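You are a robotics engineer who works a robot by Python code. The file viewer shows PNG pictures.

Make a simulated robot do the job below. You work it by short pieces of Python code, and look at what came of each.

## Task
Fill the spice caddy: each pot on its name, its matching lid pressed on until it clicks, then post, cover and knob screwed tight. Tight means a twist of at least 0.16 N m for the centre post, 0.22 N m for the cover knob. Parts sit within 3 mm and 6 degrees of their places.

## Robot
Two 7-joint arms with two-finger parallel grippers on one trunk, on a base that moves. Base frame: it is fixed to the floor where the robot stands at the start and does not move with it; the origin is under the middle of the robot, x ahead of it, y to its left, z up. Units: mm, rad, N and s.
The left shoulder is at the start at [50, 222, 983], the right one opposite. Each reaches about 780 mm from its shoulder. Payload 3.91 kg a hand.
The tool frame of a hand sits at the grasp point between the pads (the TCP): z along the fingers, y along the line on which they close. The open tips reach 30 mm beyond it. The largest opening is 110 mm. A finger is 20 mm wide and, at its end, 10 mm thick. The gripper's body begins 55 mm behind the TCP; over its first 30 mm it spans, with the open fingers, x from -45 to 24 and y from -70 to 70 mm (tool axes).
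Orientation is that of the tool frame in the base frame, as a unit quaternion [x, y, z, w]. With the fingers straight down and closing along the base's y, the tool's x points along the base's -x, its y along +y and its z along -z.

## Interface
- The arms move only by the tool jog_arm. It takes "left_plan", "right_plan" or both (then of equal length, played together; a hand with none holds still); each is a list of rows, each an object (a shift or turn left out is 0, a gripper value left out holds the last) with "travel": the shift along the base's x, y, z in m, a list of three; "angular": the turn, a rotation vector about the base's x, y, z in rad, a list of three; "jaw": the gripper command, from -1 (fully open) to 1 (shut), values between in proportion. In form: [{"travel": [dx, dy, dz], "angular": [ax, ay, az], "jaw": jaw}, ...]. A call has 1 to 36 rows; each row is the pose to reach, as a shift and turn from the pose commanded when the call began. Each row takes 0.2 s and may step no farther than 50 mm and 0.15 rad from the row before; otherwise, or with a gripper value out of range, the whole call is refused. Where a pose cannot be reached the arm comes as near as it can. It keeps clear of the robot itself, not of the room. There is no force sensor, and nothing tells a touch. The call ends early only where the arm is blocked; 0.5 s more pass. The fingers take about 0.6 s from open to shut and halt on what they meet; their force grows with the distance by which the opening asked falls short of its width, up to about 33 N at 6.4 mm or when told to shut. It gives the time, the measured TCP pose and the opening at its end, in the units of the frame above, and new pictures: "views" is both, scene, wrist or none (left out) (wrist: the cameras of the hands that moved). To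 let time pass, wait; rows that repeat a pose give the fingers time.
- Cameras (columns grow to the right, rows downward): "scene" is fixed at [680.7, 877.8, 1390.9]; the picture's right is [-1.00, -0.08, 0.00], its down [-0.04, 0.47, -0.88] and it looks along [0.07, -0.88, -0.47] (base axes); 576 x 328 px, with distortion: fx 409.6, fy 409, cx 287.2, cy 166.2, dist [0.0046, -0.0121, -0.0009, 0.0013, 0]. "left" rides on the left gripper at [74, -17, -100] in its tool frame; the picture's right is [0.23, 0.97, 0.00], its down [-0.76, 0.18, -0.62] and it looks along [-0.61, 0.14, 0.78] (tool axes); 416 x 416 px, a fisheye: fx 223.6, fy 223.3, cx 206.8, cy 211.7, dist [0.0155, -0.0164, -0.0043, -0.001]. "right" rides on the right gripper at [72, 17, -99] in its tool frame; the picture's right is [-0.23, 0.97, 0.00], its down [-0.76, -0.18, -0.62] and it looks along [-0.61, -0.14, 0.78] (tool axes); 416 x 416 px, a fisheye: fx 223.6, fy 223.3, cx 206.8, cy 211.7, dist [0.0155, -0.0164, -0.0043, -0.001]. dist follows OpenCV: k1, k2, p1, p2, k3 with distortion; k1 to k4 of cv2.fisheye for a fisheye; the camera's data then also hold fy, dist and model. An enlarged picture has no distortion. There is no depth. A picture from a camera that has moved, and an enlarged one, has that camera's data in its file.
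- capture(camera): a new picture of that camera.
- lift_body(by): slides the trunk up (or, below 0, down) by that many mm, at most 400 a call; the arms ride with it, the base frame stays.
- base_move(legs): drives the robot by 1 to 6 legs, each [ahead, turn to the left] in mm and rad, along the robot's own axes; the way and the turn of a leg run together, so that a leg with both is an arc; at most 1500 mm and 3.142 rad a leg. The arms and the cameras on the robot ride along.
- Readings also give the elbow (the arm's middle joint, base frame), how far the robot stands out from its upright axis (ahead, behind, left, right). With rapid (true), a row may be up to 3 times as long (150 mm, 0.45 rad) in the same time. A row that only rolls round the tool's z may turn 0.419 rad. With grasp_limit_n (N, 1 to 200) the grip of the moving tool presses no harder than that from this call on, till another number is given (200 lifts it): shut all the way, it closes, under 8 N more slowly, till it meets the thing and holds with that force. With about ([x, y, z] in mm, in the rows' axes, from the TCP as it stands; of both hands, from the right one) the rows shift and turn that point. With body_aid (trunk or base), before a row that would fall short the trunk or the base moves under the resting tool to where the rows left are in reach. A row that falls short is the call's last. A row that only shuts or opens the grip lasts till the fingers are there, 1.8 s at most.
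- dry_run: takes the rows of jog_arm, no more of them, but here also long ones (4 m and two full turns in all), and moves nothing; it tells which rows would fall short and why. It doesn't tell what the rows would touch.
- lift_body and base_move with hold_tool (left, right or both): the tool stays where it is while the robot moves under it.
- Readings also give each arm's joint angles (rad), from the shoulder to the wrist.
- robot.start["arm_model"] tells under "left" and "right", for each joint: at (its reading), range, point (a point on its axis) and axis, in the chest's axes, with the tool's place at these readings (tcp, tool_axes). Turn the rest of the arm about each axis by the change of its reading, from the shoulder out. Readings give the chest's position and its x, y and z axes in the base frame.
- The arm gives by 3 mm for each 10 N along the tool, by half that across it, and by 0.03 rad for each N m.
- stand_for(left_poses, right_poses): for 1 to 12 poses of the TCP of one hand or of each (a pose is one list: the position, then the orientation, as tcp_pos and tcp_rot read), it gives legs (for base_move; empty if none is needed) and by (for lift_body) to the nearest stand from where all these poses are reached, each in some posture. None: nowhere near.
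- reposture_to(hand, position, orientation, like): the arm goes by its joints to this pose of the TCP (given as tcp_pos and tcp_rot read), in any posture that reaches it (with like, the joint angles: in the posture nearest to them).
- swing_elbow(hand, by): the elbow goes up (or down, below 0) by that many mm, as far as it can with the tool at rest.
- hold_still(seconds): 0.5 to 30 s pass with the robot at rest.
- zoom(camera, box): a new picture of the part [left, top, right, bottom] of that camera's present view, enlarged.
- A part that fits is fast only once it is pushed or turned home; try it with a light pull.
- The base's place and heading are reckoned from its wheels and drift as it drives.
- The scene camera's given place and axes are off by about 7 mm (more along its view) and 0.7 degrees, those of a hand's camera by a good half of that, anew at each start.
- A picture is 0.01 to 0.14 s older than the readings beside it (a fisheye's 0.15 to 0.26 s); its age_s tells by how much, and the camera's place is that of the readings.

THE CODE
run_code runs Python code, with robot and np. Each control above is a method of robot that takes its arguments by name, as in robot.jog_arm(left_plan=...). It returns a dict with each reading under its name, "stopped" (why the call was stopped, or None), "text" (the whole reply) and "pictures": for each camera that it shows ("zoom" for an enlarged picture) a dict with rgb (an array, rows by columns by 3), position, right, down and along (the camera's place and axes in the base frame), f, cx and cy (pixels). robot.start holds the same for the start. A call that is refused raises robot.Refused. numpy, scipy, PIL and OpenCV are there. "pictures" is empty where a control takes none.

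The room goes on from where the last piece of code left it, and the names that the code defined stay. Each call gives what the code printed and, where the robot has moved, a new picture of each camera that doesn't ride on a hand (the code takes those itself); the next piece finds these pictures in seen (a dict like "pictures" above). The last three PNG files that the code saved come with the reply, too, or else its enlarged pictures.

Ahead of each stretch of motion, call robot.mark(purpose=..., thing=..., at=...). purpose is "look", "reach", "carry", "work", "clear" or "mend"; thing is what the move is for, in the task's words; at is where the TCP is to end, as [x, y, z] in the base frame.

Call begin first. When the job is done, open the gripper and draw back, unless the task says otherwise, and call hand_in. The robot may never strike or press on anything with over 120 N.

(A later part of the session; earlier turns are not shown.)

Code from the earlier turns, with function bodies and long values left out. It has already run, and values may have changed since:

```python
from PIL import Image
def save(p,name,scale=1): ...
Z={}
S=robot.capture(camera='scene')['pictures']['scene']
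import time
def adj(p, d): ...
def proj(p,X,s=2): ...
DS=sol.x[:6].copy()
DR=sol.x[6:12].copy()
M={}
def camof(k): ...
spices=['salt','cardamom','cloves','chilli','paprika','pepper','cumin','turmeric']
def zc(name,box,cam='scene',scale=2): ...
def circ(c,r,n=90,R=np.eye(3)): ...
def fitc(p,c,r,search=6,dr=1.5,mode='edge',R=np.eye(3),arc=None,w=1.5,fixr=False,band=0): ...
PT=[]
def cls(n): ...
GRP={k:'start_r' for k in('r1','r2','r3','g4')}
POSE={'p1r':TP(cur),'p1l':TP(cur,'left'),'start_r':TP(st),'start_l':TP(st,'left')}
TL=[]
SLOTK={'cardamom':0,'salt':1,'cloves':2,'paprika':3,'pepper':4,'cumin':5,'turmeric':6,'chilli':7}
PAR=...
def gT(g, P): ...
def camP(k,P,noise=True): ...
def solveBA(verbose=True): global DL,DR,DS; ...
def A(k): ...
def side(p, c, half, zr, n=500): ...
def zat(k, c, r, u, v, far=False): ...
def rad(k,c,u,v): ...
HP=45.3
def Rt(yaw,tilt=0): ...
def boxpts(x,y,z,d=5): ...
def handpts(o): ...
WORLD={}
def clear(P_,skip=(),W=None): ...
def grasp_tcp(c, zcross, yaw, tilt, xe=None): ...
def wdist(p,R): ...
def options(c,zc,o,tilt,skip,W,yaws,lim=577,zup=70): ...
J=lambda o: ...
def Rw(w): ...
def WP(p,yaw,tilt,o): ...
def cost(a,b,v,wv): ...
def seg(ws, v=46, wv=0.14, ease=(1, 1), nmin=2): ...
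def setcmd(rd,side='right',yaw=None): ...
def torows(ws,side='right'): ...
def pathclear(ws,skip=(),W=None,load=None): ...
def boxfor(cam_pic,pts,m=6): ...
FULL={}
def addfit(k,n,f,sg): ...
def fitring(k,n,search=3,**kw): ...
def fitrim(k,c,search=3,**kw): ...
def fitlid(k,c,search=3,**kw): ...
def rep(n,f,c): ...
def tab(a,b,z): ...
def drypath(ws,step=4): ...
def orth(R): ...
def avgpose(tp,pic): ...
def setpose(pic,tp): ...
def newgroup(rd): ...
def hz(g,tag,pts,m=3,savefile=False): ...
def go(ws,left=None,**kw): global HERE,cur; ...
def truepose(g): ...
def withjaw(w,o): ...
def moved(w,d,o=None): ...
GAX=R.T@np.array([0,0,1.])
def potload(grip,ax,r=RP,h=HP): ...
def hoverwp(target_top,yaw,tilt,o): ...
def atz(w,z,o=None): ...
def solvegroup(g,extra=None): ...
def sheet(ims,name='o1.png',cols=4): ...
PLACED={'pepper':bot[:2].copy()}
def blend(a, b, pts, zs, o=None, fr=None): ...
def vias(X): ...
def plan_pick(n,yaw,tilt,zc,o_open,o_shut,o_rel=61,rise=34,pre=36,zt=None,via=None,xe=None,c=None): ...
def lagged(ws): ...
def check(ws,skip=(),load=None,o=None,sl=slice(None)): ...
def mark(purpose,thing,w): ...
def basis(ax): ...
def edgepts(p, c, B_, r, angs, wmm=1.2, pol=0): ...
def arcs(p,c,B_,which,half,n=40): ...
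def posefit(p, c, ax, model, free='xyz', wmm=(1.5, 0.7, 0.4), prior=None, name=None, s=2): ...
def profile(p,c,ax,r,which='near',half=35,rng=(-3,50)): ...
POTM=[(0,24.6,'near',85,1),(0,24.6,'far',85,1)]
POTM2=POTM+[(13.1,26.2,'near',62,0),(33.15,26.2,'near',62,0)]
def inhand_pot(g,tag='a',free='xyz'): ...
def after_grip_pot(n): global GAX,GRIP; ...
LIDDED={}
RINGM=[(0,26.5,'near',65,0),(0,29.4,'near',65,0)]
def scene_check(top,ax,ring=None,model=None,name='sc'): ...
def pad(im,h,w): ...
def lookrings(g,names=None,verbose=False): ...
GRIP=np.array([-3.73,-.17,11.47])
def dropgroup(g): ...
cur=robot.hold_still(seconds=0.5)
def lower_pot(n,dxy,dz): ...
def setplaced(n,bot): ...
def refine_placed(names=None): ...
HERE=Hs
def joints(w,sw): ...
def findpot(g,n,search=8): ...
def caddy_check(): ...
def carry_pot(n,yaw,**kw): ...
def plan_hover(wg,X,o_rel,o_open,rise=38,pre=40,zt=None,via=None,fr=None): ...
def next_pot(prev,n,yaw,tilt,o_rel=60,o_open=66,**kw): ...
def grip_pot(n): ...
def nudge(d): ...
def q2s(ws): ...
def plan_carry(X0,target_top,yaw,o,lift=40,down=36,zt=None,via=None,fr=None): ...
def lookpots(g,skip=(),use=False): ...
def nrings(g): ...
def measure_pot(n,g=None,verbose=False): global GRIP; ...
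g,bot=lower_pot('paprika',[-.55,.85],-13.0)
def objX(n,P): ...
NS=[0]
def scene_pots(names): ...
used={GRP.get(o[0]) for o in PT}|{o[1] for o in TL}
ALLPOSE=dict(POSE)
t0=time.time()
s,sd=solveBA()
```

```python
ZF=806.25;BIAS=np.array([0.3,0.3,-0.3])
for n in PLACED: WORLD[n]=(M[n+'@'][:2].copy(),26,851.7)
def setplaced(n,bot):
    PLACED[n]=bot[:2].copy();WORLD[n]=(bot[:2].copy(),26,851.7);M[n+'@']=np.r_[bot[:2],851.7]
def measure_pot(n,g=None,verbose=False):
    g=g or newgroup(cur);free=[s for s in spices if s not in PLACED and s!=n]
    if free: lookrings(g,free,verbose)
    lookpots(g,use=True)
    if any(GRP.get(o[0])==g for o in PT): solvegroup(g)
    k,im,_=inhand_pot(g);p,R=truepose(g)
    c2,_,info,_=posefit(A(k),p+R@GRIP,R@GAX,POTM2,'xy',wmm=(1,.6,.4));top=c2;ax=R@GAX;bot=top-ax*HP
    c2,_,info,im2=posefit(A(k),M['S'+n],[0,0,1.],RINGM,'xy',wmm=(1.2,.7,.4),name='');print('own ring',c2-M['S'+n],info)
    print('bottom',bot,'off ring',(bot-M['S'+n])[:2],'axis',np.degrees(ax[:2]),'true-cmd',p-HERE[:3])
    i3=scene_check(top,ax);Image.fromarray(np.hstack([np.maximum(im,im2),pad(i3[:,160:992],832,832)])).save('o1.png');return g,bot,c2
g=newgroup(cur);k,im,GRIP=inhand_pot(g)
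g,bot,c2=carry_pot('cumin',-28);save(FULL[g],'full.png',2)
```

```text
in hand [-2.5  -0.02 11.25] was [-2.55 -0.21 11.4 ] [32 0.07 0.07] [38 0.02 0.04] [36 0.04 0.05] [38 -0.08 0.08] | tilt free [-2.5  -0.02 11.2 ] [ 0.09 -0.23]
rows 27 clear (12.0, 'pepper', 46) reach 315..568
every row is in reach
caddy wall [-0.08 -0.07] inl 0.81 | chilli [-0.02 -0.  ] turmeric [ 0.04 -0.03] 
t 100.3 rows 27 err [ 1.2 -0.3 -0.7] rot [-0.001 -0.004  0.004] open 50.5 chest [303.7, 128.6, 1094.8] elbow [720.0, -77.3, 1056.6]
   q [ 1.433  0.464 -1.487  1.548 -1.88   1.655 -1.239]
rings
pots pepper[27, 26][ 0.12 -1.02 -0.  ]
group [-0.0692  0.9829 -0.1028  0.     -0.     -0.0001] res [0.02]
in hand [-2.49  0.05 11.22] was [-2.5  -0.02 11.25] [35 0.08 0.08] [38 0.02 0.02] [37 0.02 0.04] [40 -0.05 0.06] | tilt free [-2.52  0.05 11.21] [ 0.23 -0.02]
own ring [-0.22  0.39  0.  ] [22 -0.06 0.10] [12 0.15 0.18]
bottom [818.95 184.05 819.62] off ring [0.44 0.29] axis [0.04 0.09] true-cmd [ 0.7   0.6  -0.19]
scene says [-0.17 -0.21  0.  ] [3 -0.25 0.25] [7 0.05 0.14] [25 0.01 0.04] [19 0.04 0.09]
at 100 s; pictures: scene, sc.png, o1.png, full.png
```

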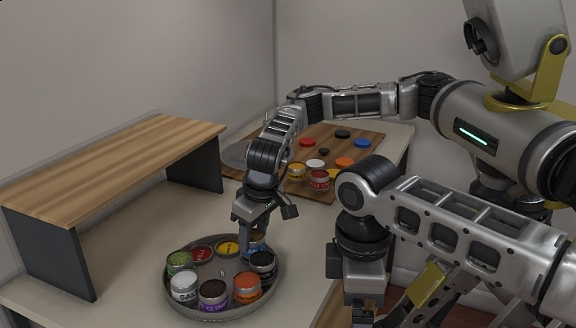

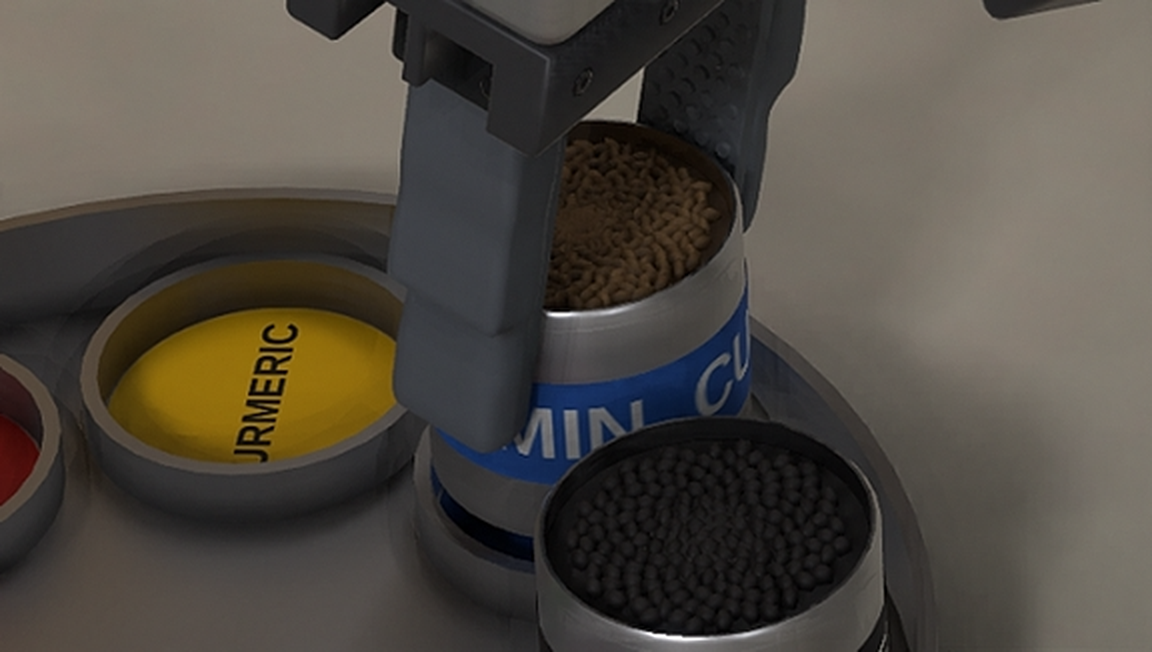

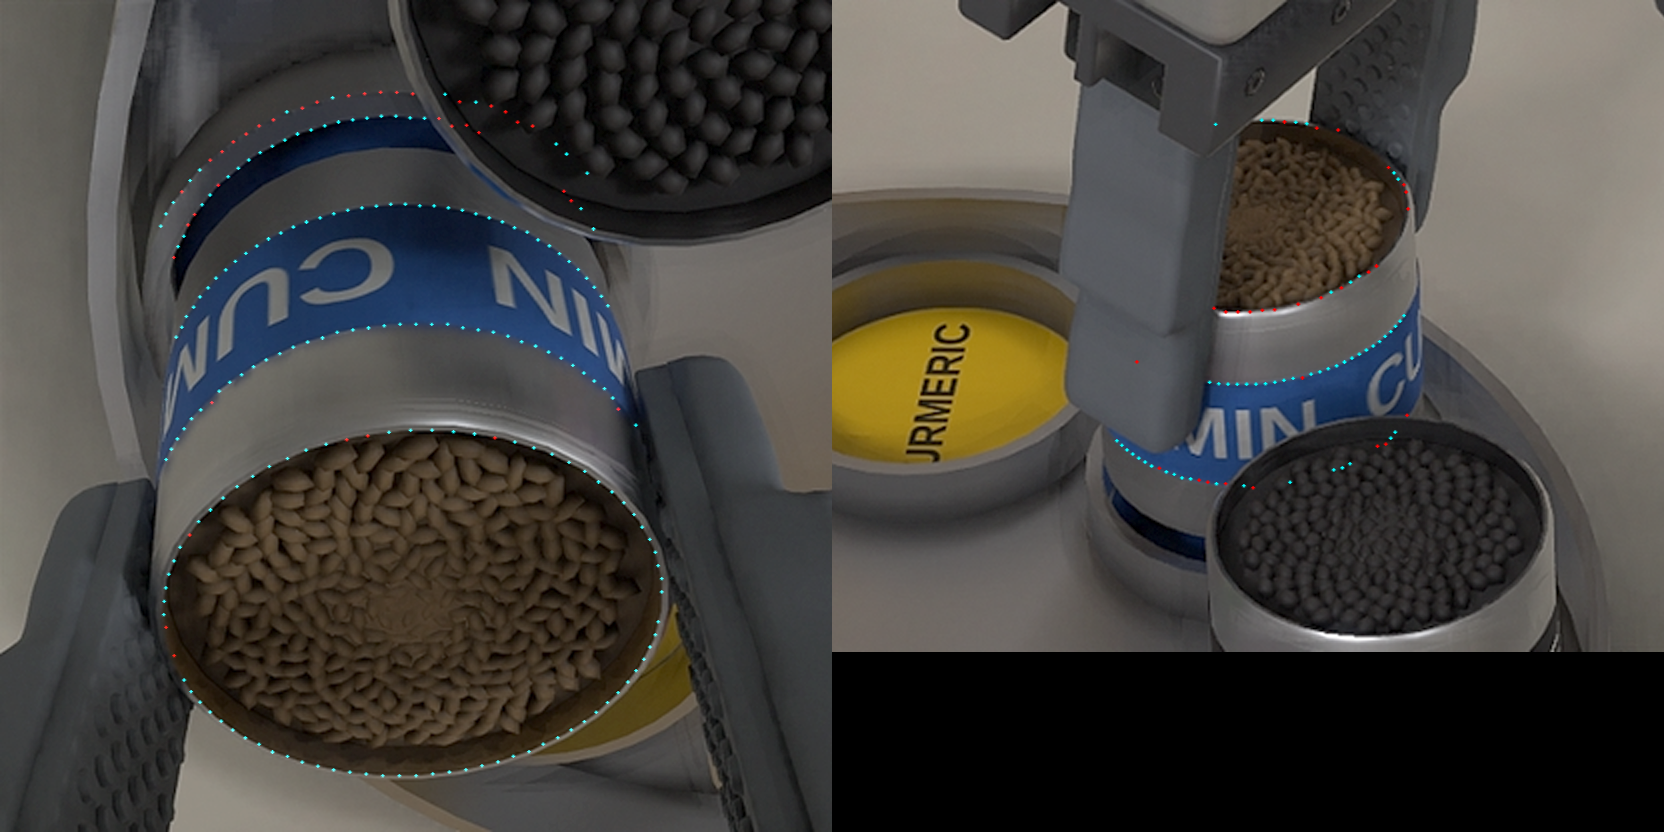

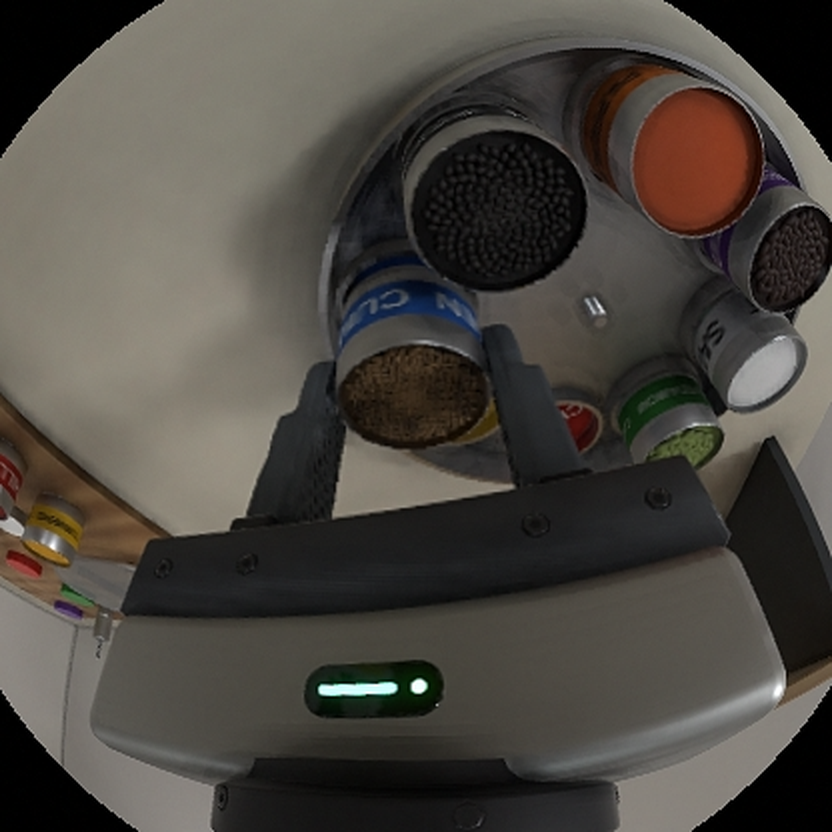

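```python
def counts(info): return [int(x[1:]) for x in info.split() if x[0]=='[']
def lookpots(g,skip=(),use=True):
    ks=[]
    for n in PLACED:
        if n in skip or n in LIDDED: continue
        c=M[n+'@'];uv=proj(adj(FULL[g],DR),c,1)[0]
        if not(5<uv[0]<411 and 5<uv[1]<280): continue
        ks.append((g+n+'@' if g+n+'@' in Z else hz(g,n+'@',circ(c,32)),n))
    for ps in(0,1):
        PT[:]=[o for o in PT if not(GRP.get(o[0])==g and o[1].endswith('@'))];good=[]
        for k,n in ks:
            c=M[n+'@'];f=fitc(A(k),c,24.6,search=(3,1)[ps],dr=(.8,.4)[ps],mode='up')
            if f is None or f['inl']<.5: continue
            c2,_,info,_=posefit(A(k),f['c'],[0,0,1.],POTM,'xyz',wmm=(.8,.5,.4));cnt=counts(info)
            if min(cnt)>=20 and sum(cnt)>=50 and abs(c2[2]-c[2])<(3,1.2)[ps]:
                PT.append((k,n+'@',*proj(A(k),c2,1)[0],.12));good.append('%s%s%s'%(n,cnt,c2-c))
        if ps==0 and good: solvegroup(g)
    print('pots',*good)
g,bot=lower_pot('cumin',[-.4,-.1],-13.6)
```

```text
t 101.6 rows 6 err [0.5 1.8 0.2] rot [-0.005 -0.003  0.001] open 50.5 chest [303.6, 128.5, 1094.8] elbow [720.0, -76.5, 1050.7]
   q [ 1.412  0.459 -1.501  1.543 -1.899  1.632 -1.234]
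rings
group [-0.4159 -0.5109 -0.0747  0.0005 -0.0002  0.0001] res [0.08 0.06 0.05 0.06]
pots pepper[37, 36][ 0.41 -0.06 -0.56] cloves[36, 27][ 0.68  0.44 -0.55] paprika[36, 36][ 0.64  0.47 -0.9 ]
group [-0.4974 -0.5275 -0.0228  0.0003 -0.0002 -0.0004] res [0.06 0.01 0.04]
in hand [-2.51  0.02 11.34] was [-2.5  -0.02 11.25] [28 0.11 0.11] [38 0.01 0.03] [37 -0.01 0.04] [27 -0.03 0.05] | tilt free [-2.53  0.03 11.28] [0.21 0.05]
own ring [-0.02  0.08  0.  ] [10 -0.02 0.16] [20 0.01 0.06]
bottom [818.22 184.54 806.14] off ring [-0.29  0.77] axis [0.01 0.2 ] true-cmd [ 0.38  1.29 -0.08]
scene says [-0.69 -0.13  0.  ] [17 -0.01 0.06] [5 0.11 0.19] [9 0.11 0.21] [13 -0.11 0.15]
at 102 s; pictures: scene, sc.png, o1.png
```

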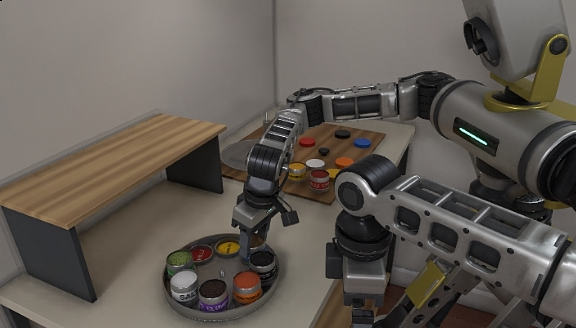

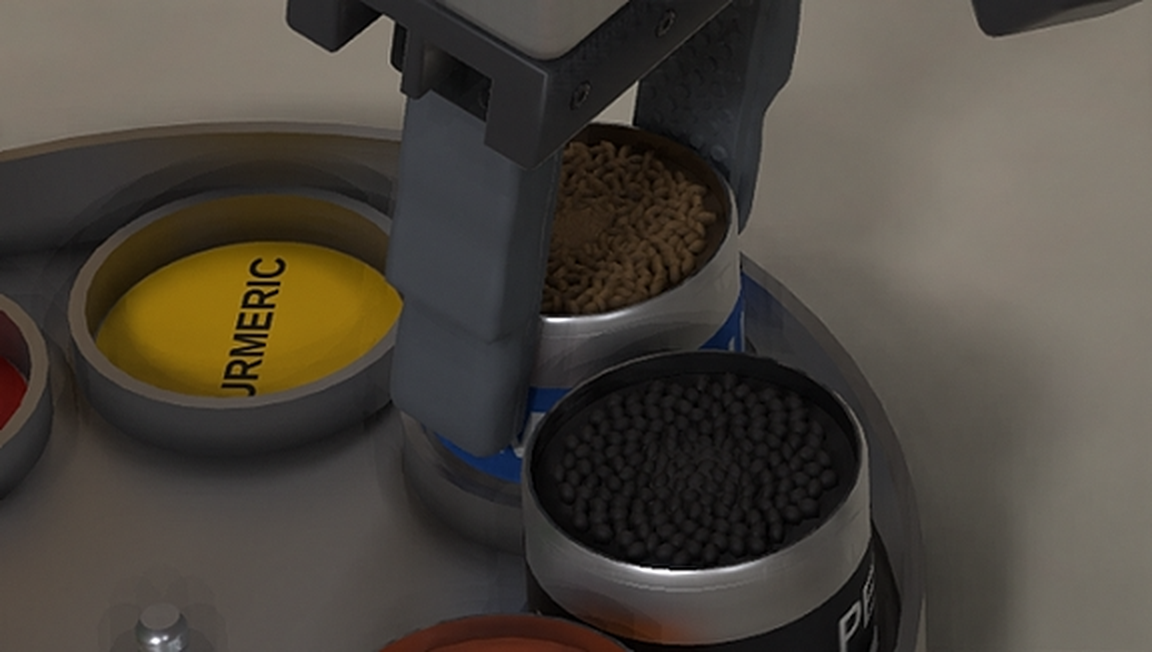

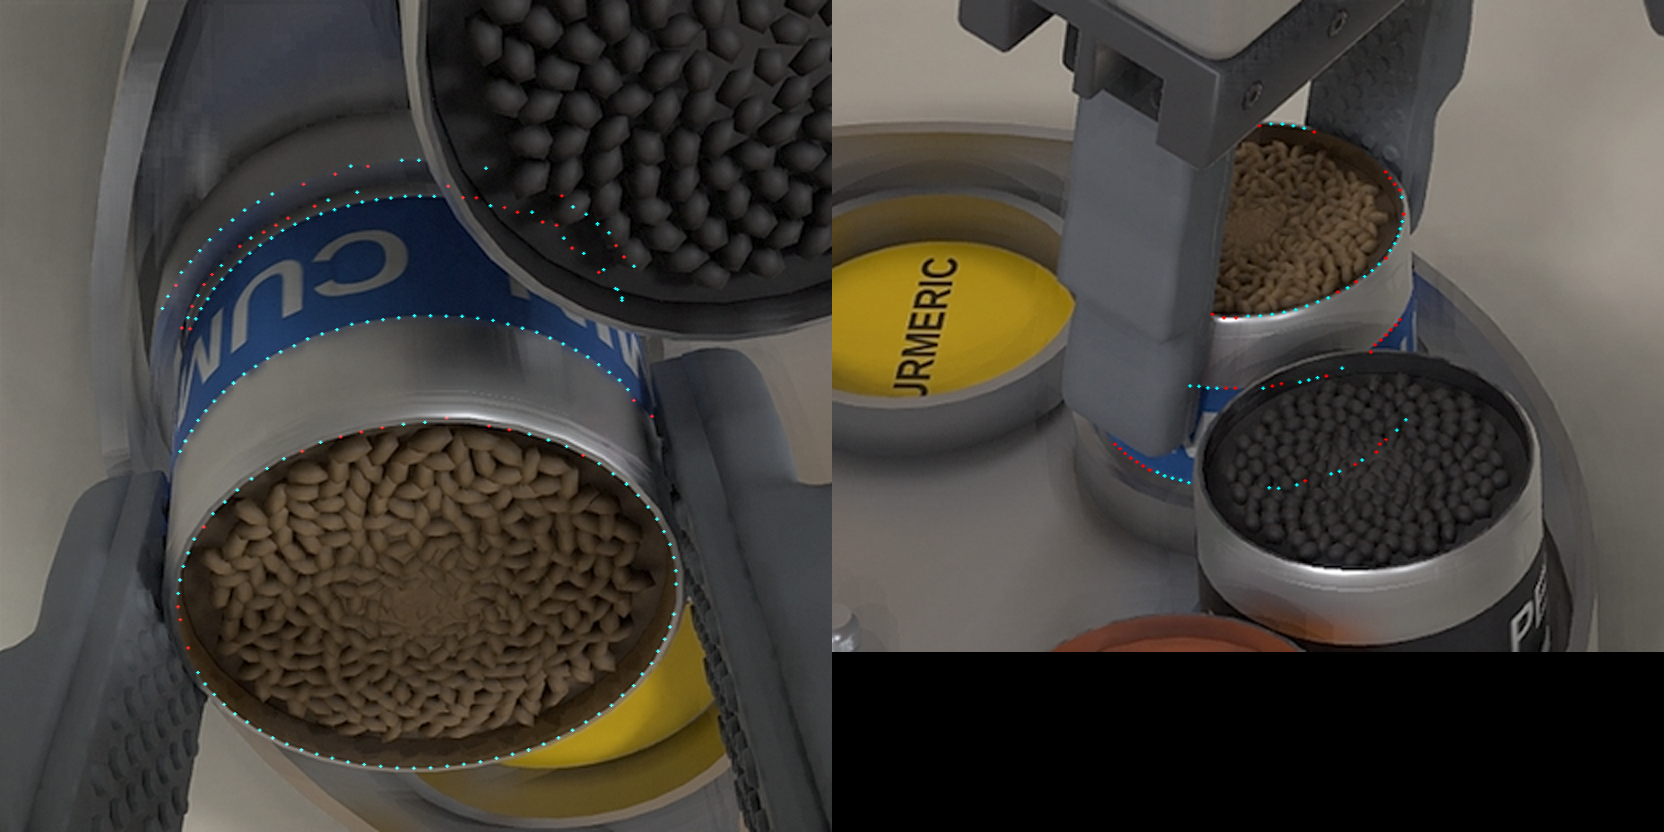

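```python
setplaced('cumin',bot)
g=next_pot('cumin','chilli',-5,0,via=[tab(700,300,0)])
if g: g,bot,c2=carry_pot('chilli',22,via=[tab(740,320,0)])
```

```text
rows 17 clear (2.8, 'cumin', 4) reach 259..447
every row is in reach
t 102.2 rows 1 err [0.5 1.9 0.2] rot [-0.003 -0.003  0.002] open 59.6 chest [303.6, 128.6, 1094.8] elbow [720.0, -76.5, 1050.7]
   q [ 1.412  0.459 -1.501  1.545 -1.899  1.632 -1.236]
t 105.1 rows 14 err [ 0.9  1.2 -0.3] rot [ 0.002 -0.    -0.005] open 66.5 chest [303.5, 128.5, 1094.8] elbow [515.5, -347.0, 1104.5]
   q [ 1.335  1.688 -1.344  2.361 -1.557  1.545 -2.026]
chilli seen [ 682.06 -112.73  855.88] d [ 1.2  -0.33  0.17] [28 0.08 0.08] [40 -0.00 0.03] [31 -0.03 0.05] [25 -0.05 0.07]
descend [  0.27  -1.08 -39.74]
t 106.2 rows 4 err [ 0.2  1.  -1.1] rot [ 0.002 -0.     0.003] open 66.5 chest [303.6, 128.6, 1094.8] elbow [519.8, -343.9, 1102.3]
   q [ 1.244  1.676 -1.426  2.349 -1.674  1.417 -2.025]
t 106.8 rows 1 err [ 0.3  1.  -1. ] rot [ 0.002 -0.002  0.003] open 50.7 chest [303.6, 128.6, 1094.8] elbow [519.8, -343.9, 1102.3]
   q [ 1.244  1.676 -1.426  2.347 -1.674  1.417 -2.025]
in hand [-0.05  0.11 10.33] was [-0.06 -0.04 10.94] [37 0.07 0.07] [39 0.00 0.03] [30 -0.03 0.05] [32 -0.08 0.10] | tilt free [-0.05  0.09 10.3 ] [ 0.12 -0.13]
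rows 19 clear (8.6, 'cardamom', 38) reach 260..570
every row is in reach
caddy wall [-0.08 -0.09] inl 0.74 | chilli [-0.02  0.  ] turmeric [ 0.08 -0.01] 
t 110.8 rows 19 err [ 1.9 -0.7 -0.2] rot [ 0. -0.  0.] open 50.7 chest [302.5, 129.7, 1092.9] elbow [710.6, 4.2, 1068.8]
   q [ 1.48   0.178 -1.424  0.592 -1.73   1.567 -2.772]
group [-0.2334  1.0089 -0.1154  0.0002  0.     -0.0002] res [0.01]
rings turmeric(27.98 0.98)
group [-0.3992  1.1802  0.3071  0.0002 -0.0005  0.0023] res [0.03 0.08 0.09 0.09]
pots salt[40, 40][ 0.54  0.78 -0.84] cloves[40, 40][-0.    0.95 -0.83] paprika[40, 40][-0.14  0.66 -0.65]
group [-0.3992  1.1819  0.3099  0.0002 -0.0005  0.0023] res [0.03 0.08 0.08 0.09]
in hand [-0.12  0.02 10.44] was [-0.05  0.11 10.33] [22 0.06 0.06] [36 0.02 0.04] [34 0.00 0.04] [38 -0.02 0.04] | tilt free [-0.16  0.04 10.45] [0.2  0.23]
own ring [-0.13  0.1   0.  ] [38 -0.06 0.06] [21 0.09 0.10]
bottom [937.45 190.66 819.54] off ring [1.87 0.32] axis [0.05 0.16] true-cmd [ 2.17  0.83 -0.26]
scene says [-0.11 -0.56  0.  ] [23 0.04 0.07] [16 0.08 0.11] [22 -0.06 0.09] [29 0.06 0.06]
at 111 s; pictures: scene, cd.png, sc.png, o1.png
```

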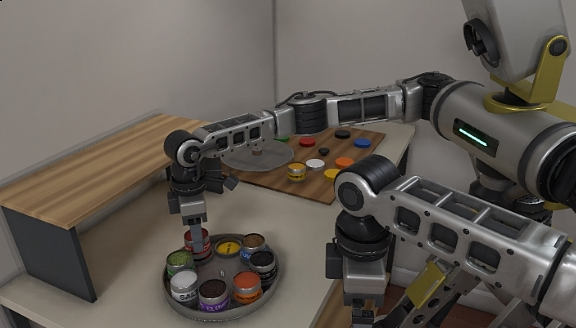

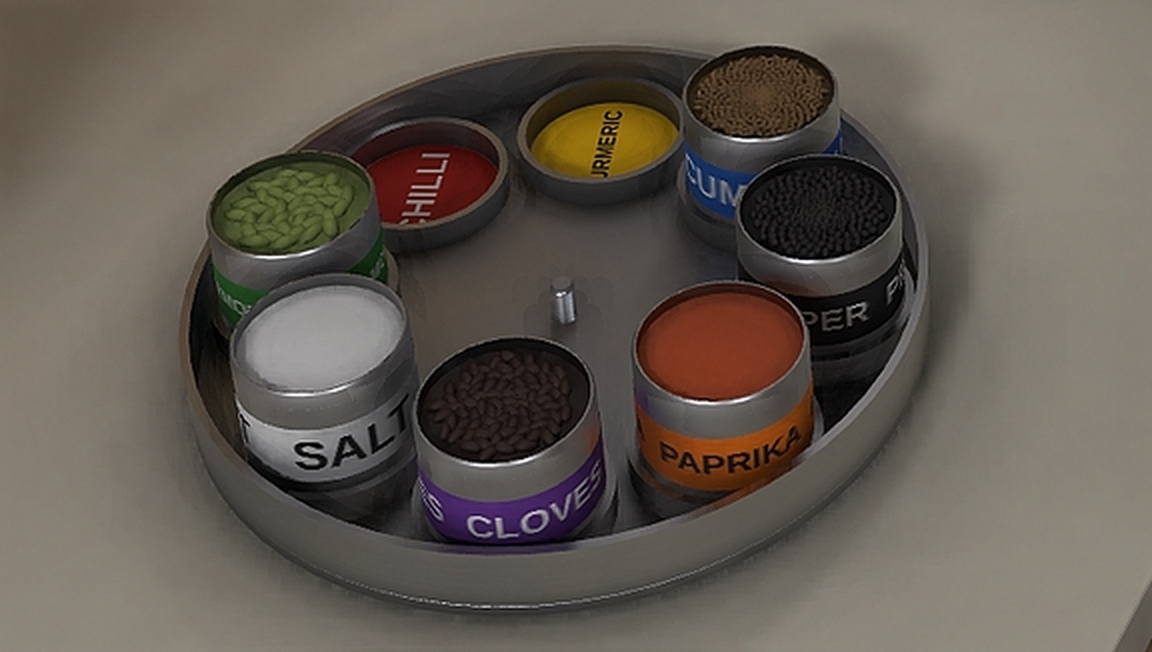

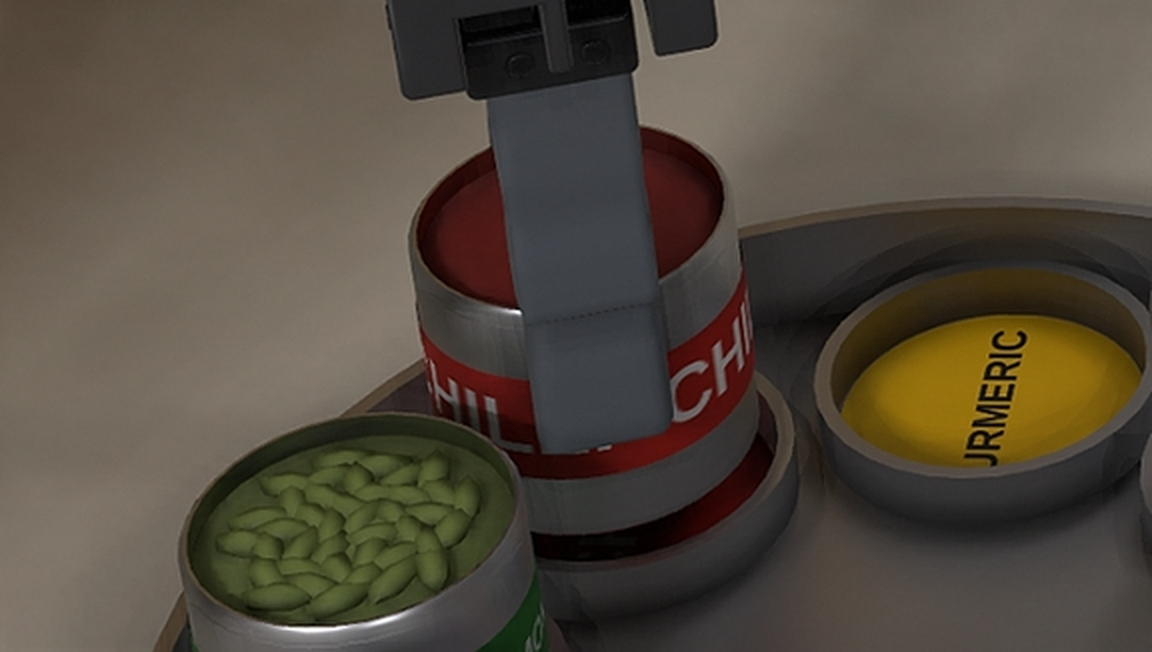

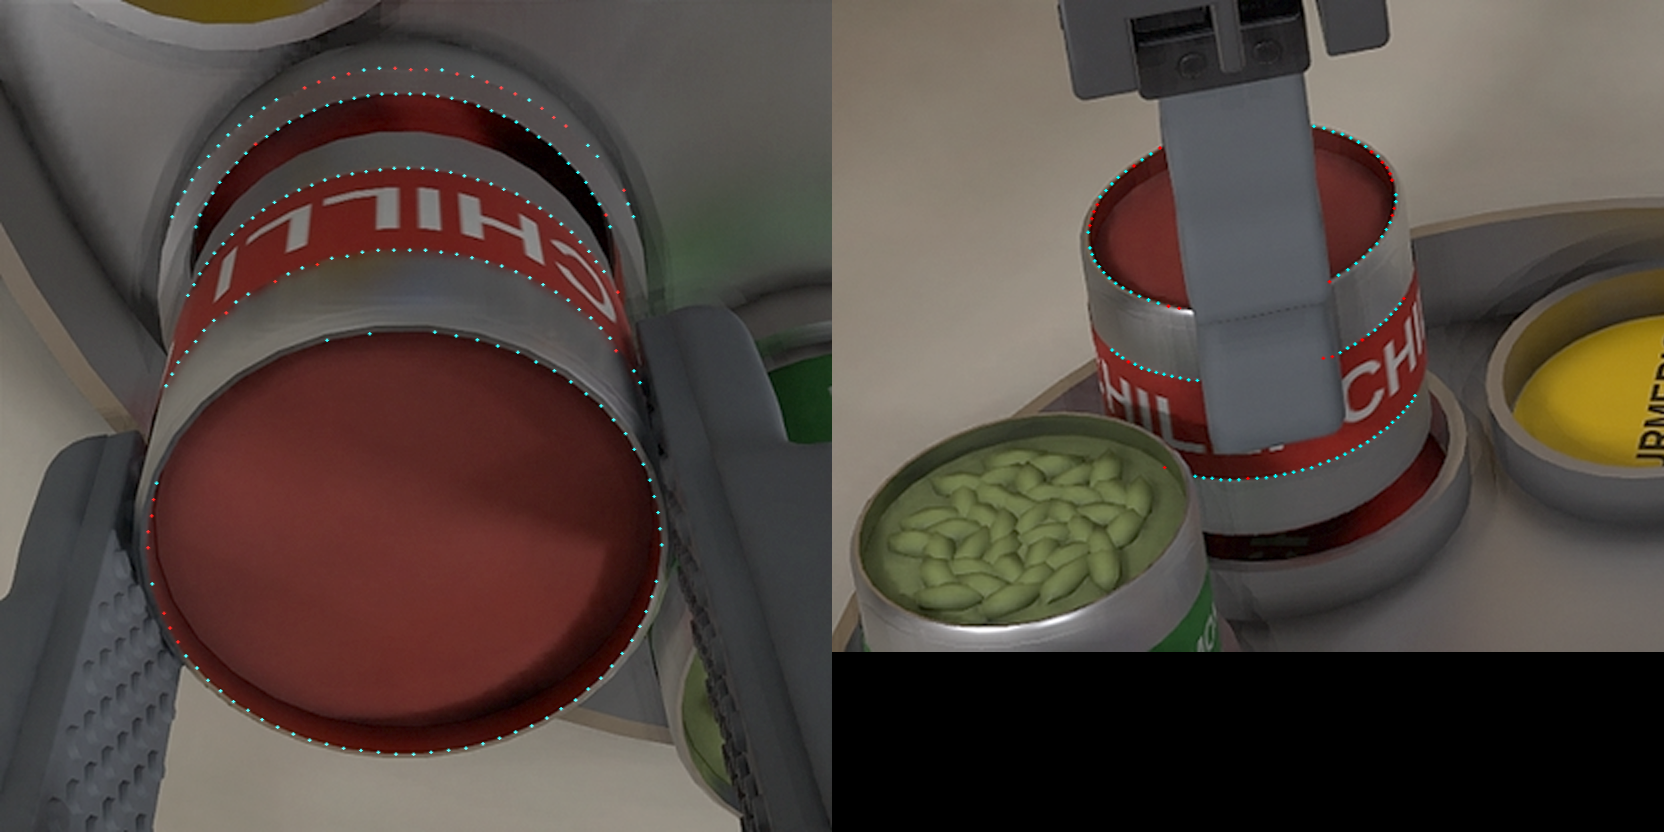

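```python
def lower_pot(n,dxy,dz):
    d=np.r_[dxy,0];w1=moved(HERE,d+[0,0,-.5]);w2=moved(HERE,d+[0,0,-2.5]);w3=moved(HERE,d+[0,0,dz*.55]);w4=moved(HERE,d+[0,0,dz*.9]);w5=moved(HERE,d+[0,0,dz])
    go([w1,w2,w3,w4,w5,w5]);g,bot,c2=measure_pot(n);return g,bot
g,bot=lower_pot('chilli',[-1.85,-.1],-13.5)
```

```text
t 112.2 rows 6 err [ 1.  -0.3 -1.2] rot [ 0.001 -0.004  0.003] open 50.7 chest [302.5, 129.8, 1092.9] elbow [715.7, 4.4, 1062.6]
   q [ 1.456  0.19  -1.431  0.627 -1.735  1.545 -2.749]
group [-0.1755  0.0866 -0.0386  0.      0.     -0.    ] res [0.]
rings turmeric(27.96 0.97)
group [-0.1643  0.0366  0.3462  0.0001  0.001  -0.0015] res [0.02 0.09 0.16 0.03]
pots salt[39, 29][ 0.41  0.54 -0.45] cloves[40, 40][-0.07  0.84 -0.69] paprika[38, 30][-0.16  0.56 -0.55]
group [-0.1647  0.0362  0.3443  0.0002  0.001  -0.0015] res [0.02 0.09 0.17 0.04]
in hand [-0.11  0.05 10.34] was [-0.05  0.11 10.33] [24 0.04 0.04] [36 0.00 0.02] [29 -0.02 0.04] [36 -0.02 0.04] | tilt free [-0.12  0.05 10.33] [-0.08  0.03]
own ring [0.03 0.12 0.  ] [6 -0.07 0.21] [30 -0.01 0.07]
bottom [934.8  190.58 806.6 ] off ring [-0.79  0.24] axis [-0.14  0.03] true-cmd [1.15 0.69 0.3 ]
scene says [-0.25 -0.08 -0.  ] [22 -0.00 0.08] [19 0.04 0.08] [21 -0.08 0.09] [32 0.04 0.04]
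at 112 s; pictures: scene, sc.png, o1.png
```

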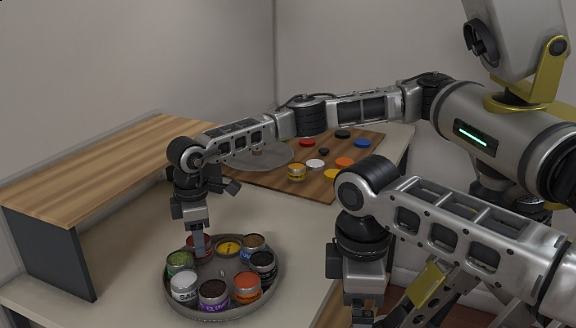

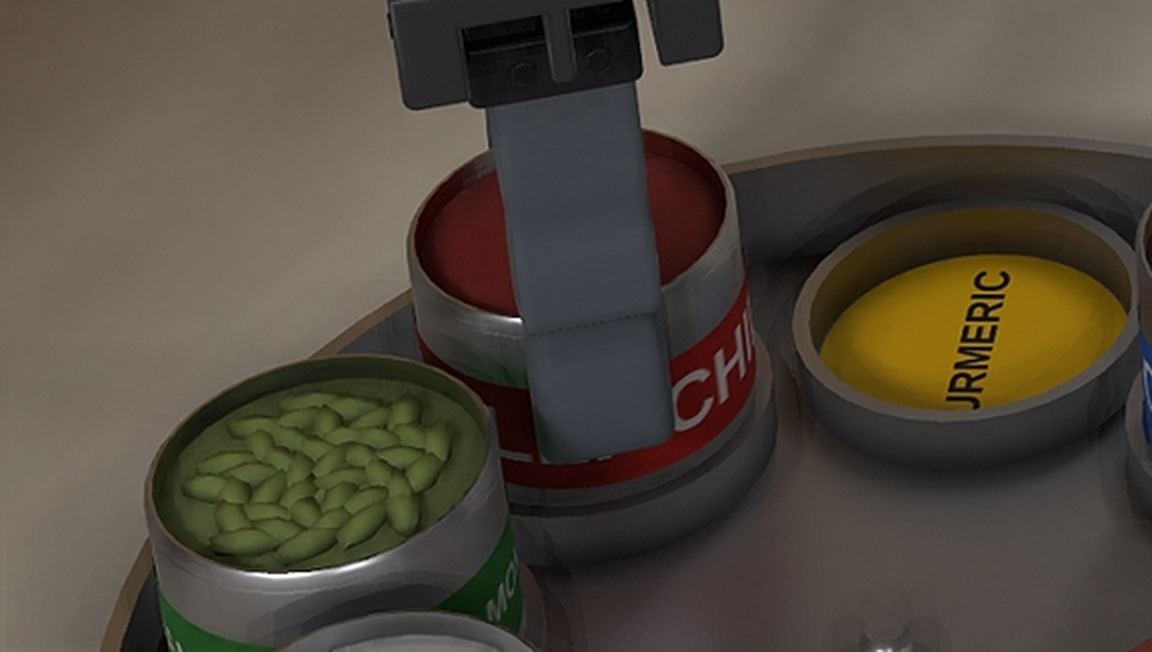

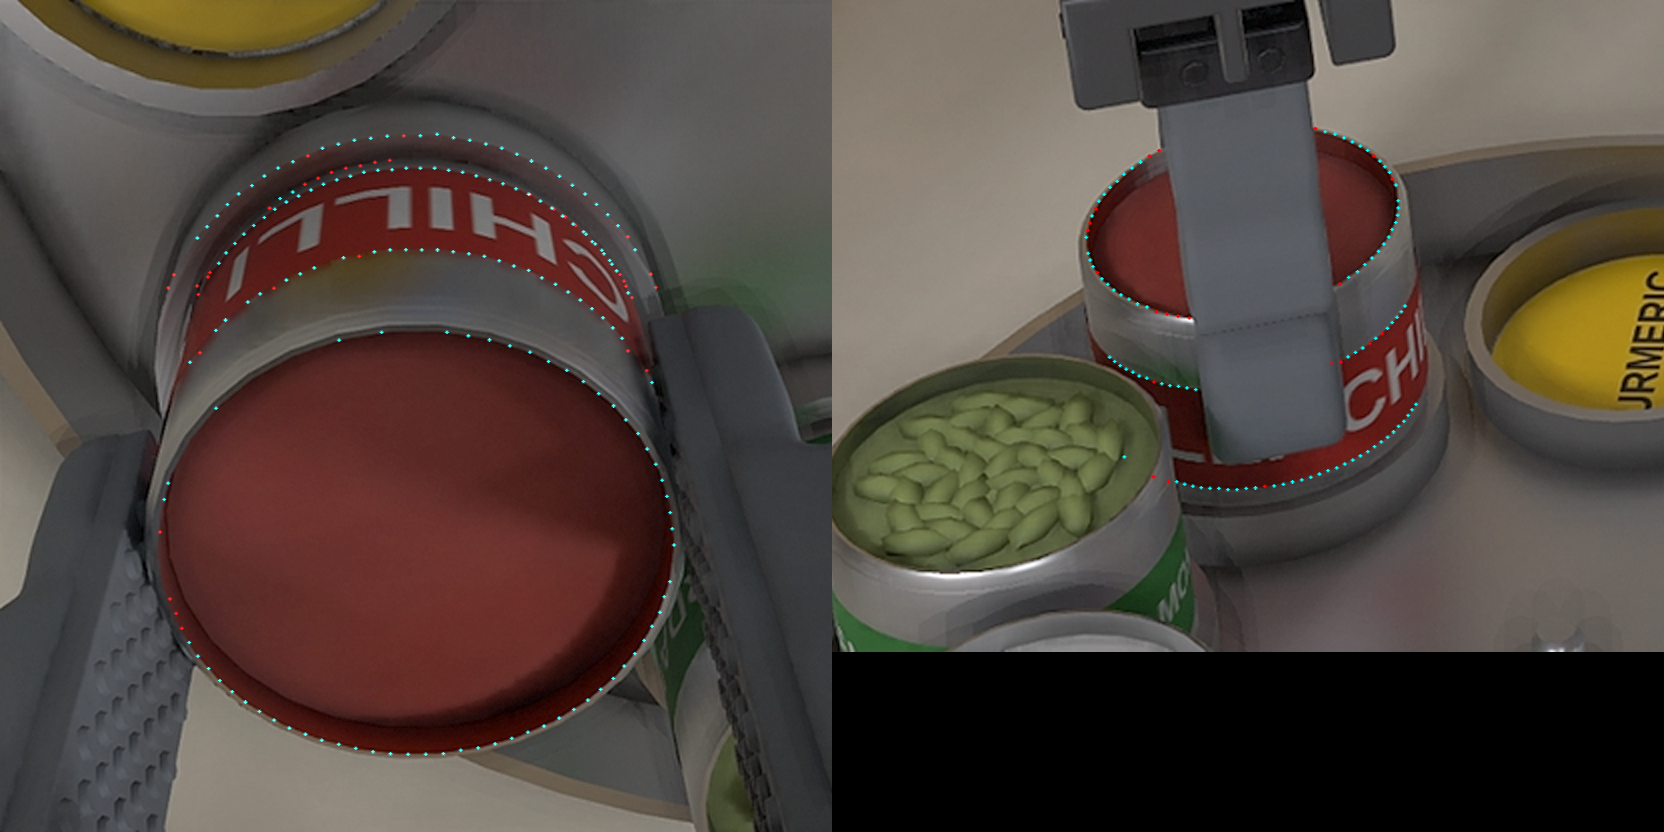

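```python
setplaced('chilli',bot)
g=next_pot('chilli','turmeric',-12,0,o_rel=59,via=[tab(770,320,0)])
if g:
    scene_pots(['chilli','cumin'])
    g,bot,c2=carry_pot('turmeric',14,via=[tab(760,300,0)])
```

```text
rows 19 clear (3.4, 'chilli', 4) reach 334..569
every row is in reach
t 112.7 rows 1 err [ 0.1  0.7 -1.8] rot [ 0.003 -0.004  0.003] open 58.8 chest [302.3, 129.8, 1092.9] elbow [713.4, -1.7, 1061.5]
   q [ 1.452  0.195 -1.431  0.639 -1.735  1.543 -2.742]
t 116.0 rows 16 err [ 0.4  2.3 -1.4] rot [-0.002 -0.004  0.003] open 65.7 chest [302.4, 129.7, 1092.9] elbow [528.6, -342.9, 1096.9]
   q [ 1.316  1.635 -1.318  2.066 -1.56   1.562 -2.155]
turmeric seen [ 746.75 -157.51  854.85] d [-0.5  -0.43 -0.86] [13 0.11 0.11] [39 0.01 0.03] [36 0.00 0.05] [36 -0.04 0.05]
descend [ -0.28  -1.91 -39.63]
t 117.2 rows 4 err [ 0.3  1.2 -1.3] rot [-0.002 -0.002  0.003] open 65.7 chest [302.4, 129.8, 1092.9] elbow [525.1, -342.1, 1097.8]
   q [ 1.239  1.634 -1.381  2.058 -1.623  1.436 -2.159]
t 117.8 rows 1 err [ 0.2  1.2 -1.3] rot [-0.002 -0.002  0.003] open 50.6 chest [302.4, 129.8, 1092.9] elbow [525.1, -342.1, 1097.8]
   q [ 1.239  1.634 -1.381  2.058 -1.623  1.436 -2.159]
in hand [ 0.   -0.05 11.56] was [ 0.54  0.06 11.19] [11 0.10 0.14] [35 -0.00 0.03] [37 0.02 0.04] [36 -0.04 0.06] | tilt free [-0.04 -0.07 11.56] [ 0.12 -0.18]
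chilli [-0.28 -0.   -0.  ] [26 0.02 0.05] [32 0.06 0.06] [39 -0.05 0.05] [29 0.07 0.07]
cumin [-0.47  0.24 -0.  ] [30 0.05 0.10] [37 0.06 0.08] [28 0.01 0.07] [16 0.04 0.04]
rows 18 clear (11.5, 'chilli', 30) reach 335..506
every row is in reach
caddy wall [ 0.06 -0.23] inl 0.60 | turmeric [ 0.08 -0.02] 
t 121.5 rows 18 err [-0.1  0.4  0. ] rot [-0.002 -0.     0.   ] open 50.6 chest [302.4, 129.8, 1093.4] elbow [719.6, -78.1, 1055.5]
   q [ 1.426  0.461 -1.405  1.194 -1.73   1.62  -2.32 ]
group [-0.7173  0.9371  0.3278 -0.0008  0.001   0.0009] res [0.18 0.08 0.03 0.12]
pots pepper[35, 34][-0.03  0.29 -0.84] cloves[40, 39][ 0.52  1.09 -0.79] cumin[36, 39][-0.03  0.13 -0.22]
group [-0.7121  0.9297  0.3407 -0.0008  0.0011  0.0009] res [0.17 0.1  0.12]
in hand [-0.05 -0.02 11.49] was [ 0.   -0.05 11.56] [10 0.08 0.08] [34 0.00 0.04] [32 0.00 0.04] [38 -0.01 0.04] | tilt free [-0.1  -0.04 11.54] [0.42 0.01]
own ring [ 0.11 -0.22  0.  ] [26 -0.07 0.08] [15 0.13 0.15]
bottom [877.33 163.48 820.48] off ring [-1.08  0.68] axis [0.28 0.15] true-cmd [-0.61  1.09  0.68]
scene says [-0.39  0.3   0.  ] [20 -0.01 0.08] [16 -0.03 0.13] [20 -0.10 0.10] [36 0.02 0.06]
at 122 s; pictures: scene, cd.png, sc.png, o1.png
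```

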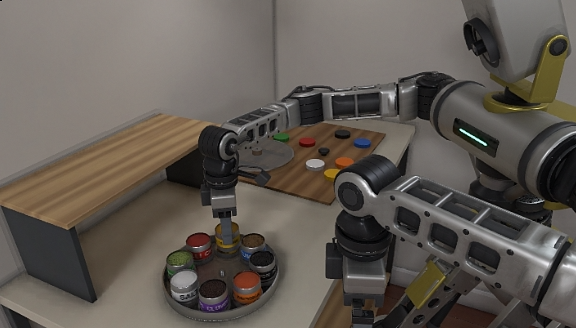

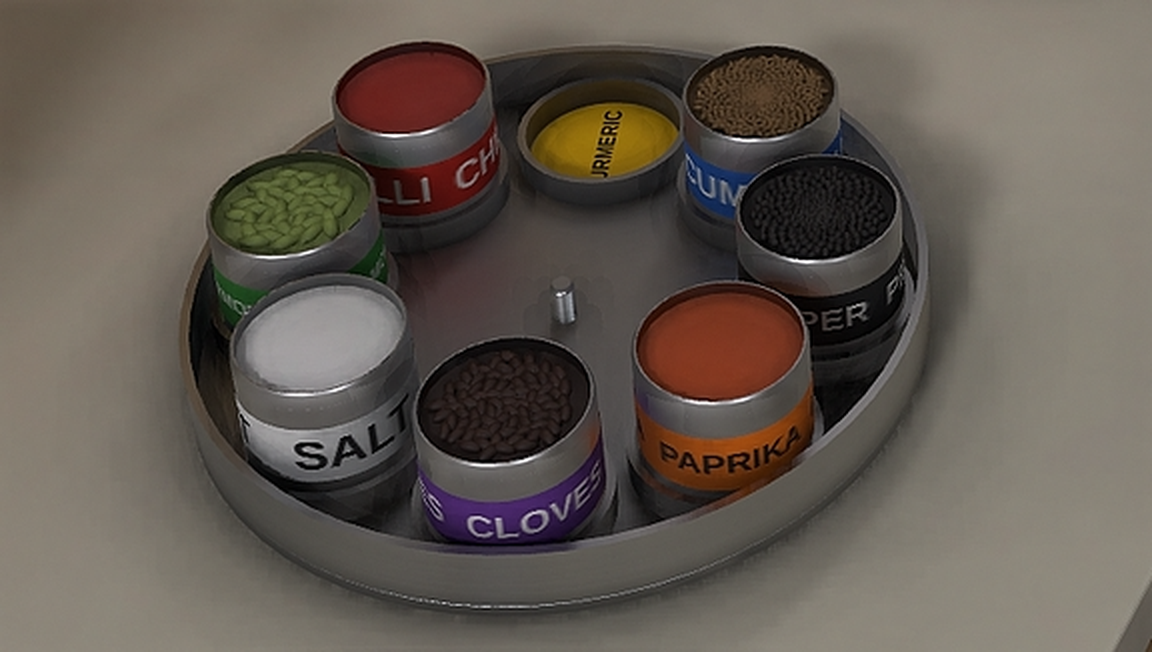

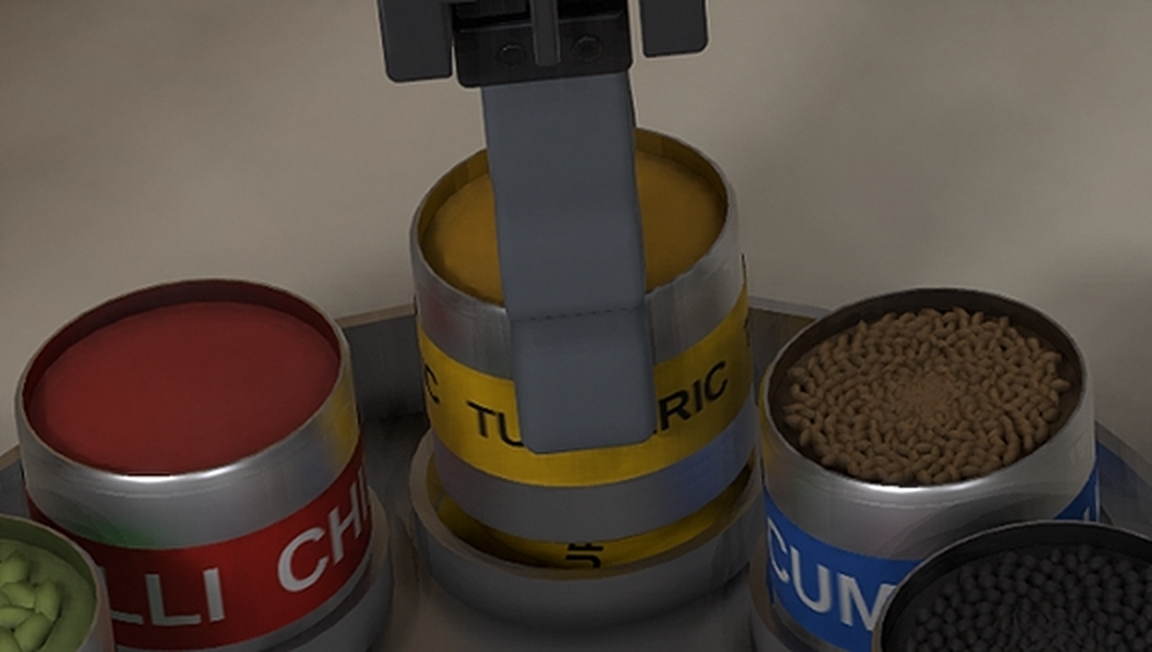

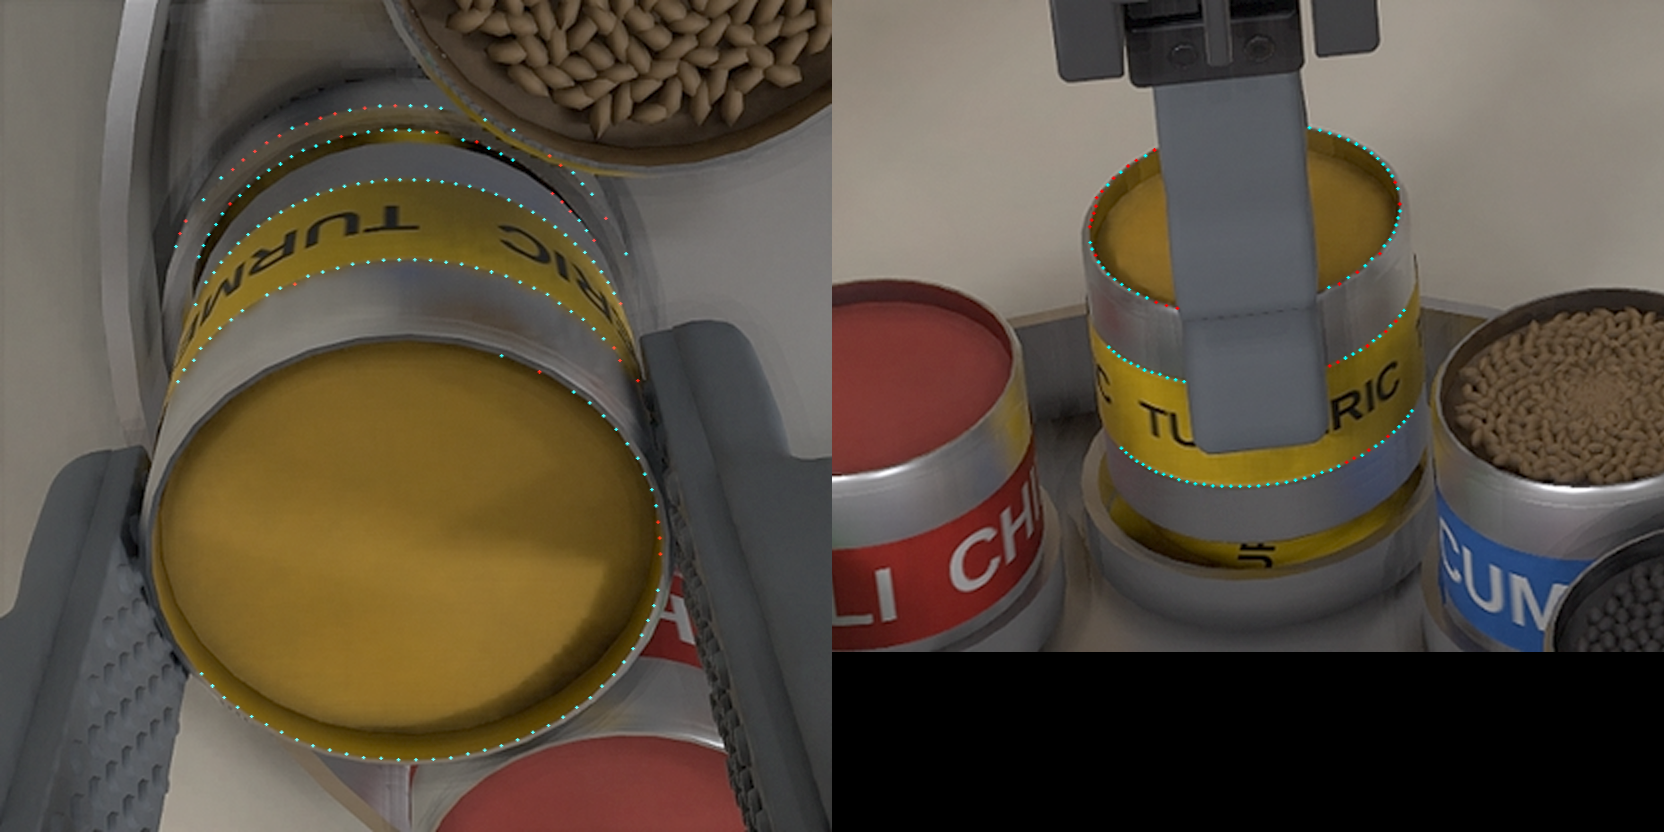

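```python
g,bot=lower_pot('turmeric',[1.25,-.9],-14.3)
```

```text
t 122.8 rows 6 err [-0.6  0.2  1. ] rot [ 0. -0.  0.] open 50.6 chest [302.1, 129.7, 1093.4] elbow [720.5, -79.8, 1049.8]
   q [ 1.403  0.459 -1.414  1.18  -1.74   1.592 -2.332]
group [ 0.1939  0.289   0.0216 -0.0016  0.0015  0.0007] res [0.21 0.14 0.05 0.14]
pots pepper[39, 34][-0.04  0.3  -0.83] cloves[40, 29][ 0.27  0.6  -0.26] paprika[32, 29][ 0.15  1.14 -0.98] cumin[37, 39][-0.03  0.18 -0.39]
group [ 0.2013  0.2994  0.0126 -0.0016  0.0015  0.0007] res [0.21 0.13 0.04 0.15]
in hand [-0.08 -0.03 11.59] was [ 0.   -0.05 11.56] [12 0.05 0.05] [34 0.00 0.03] [33 0.00 0.05] [29 -0.03 0.06] | tilt free [-0.09 -0.06 11.58] [ 0.47 -0.09]
own ring [ 0.03 -0.04  0.  ] [26 -0.08 0.10] [12 0.17 0.19]
bottom [879.2  162.15 806.48] off ring [ 0.8  -0.65] axis [0.29 0.06] true-cmd [0.05 0.59 0.98]
scene says [-0.49  0.32  0.  ] [21 0.04 0.09] [15 0.00 0.14] [24 -0.03 0.04] [37 0.03 0.06]
at 123 s; pictures: scene, sc.png, o1.png
```

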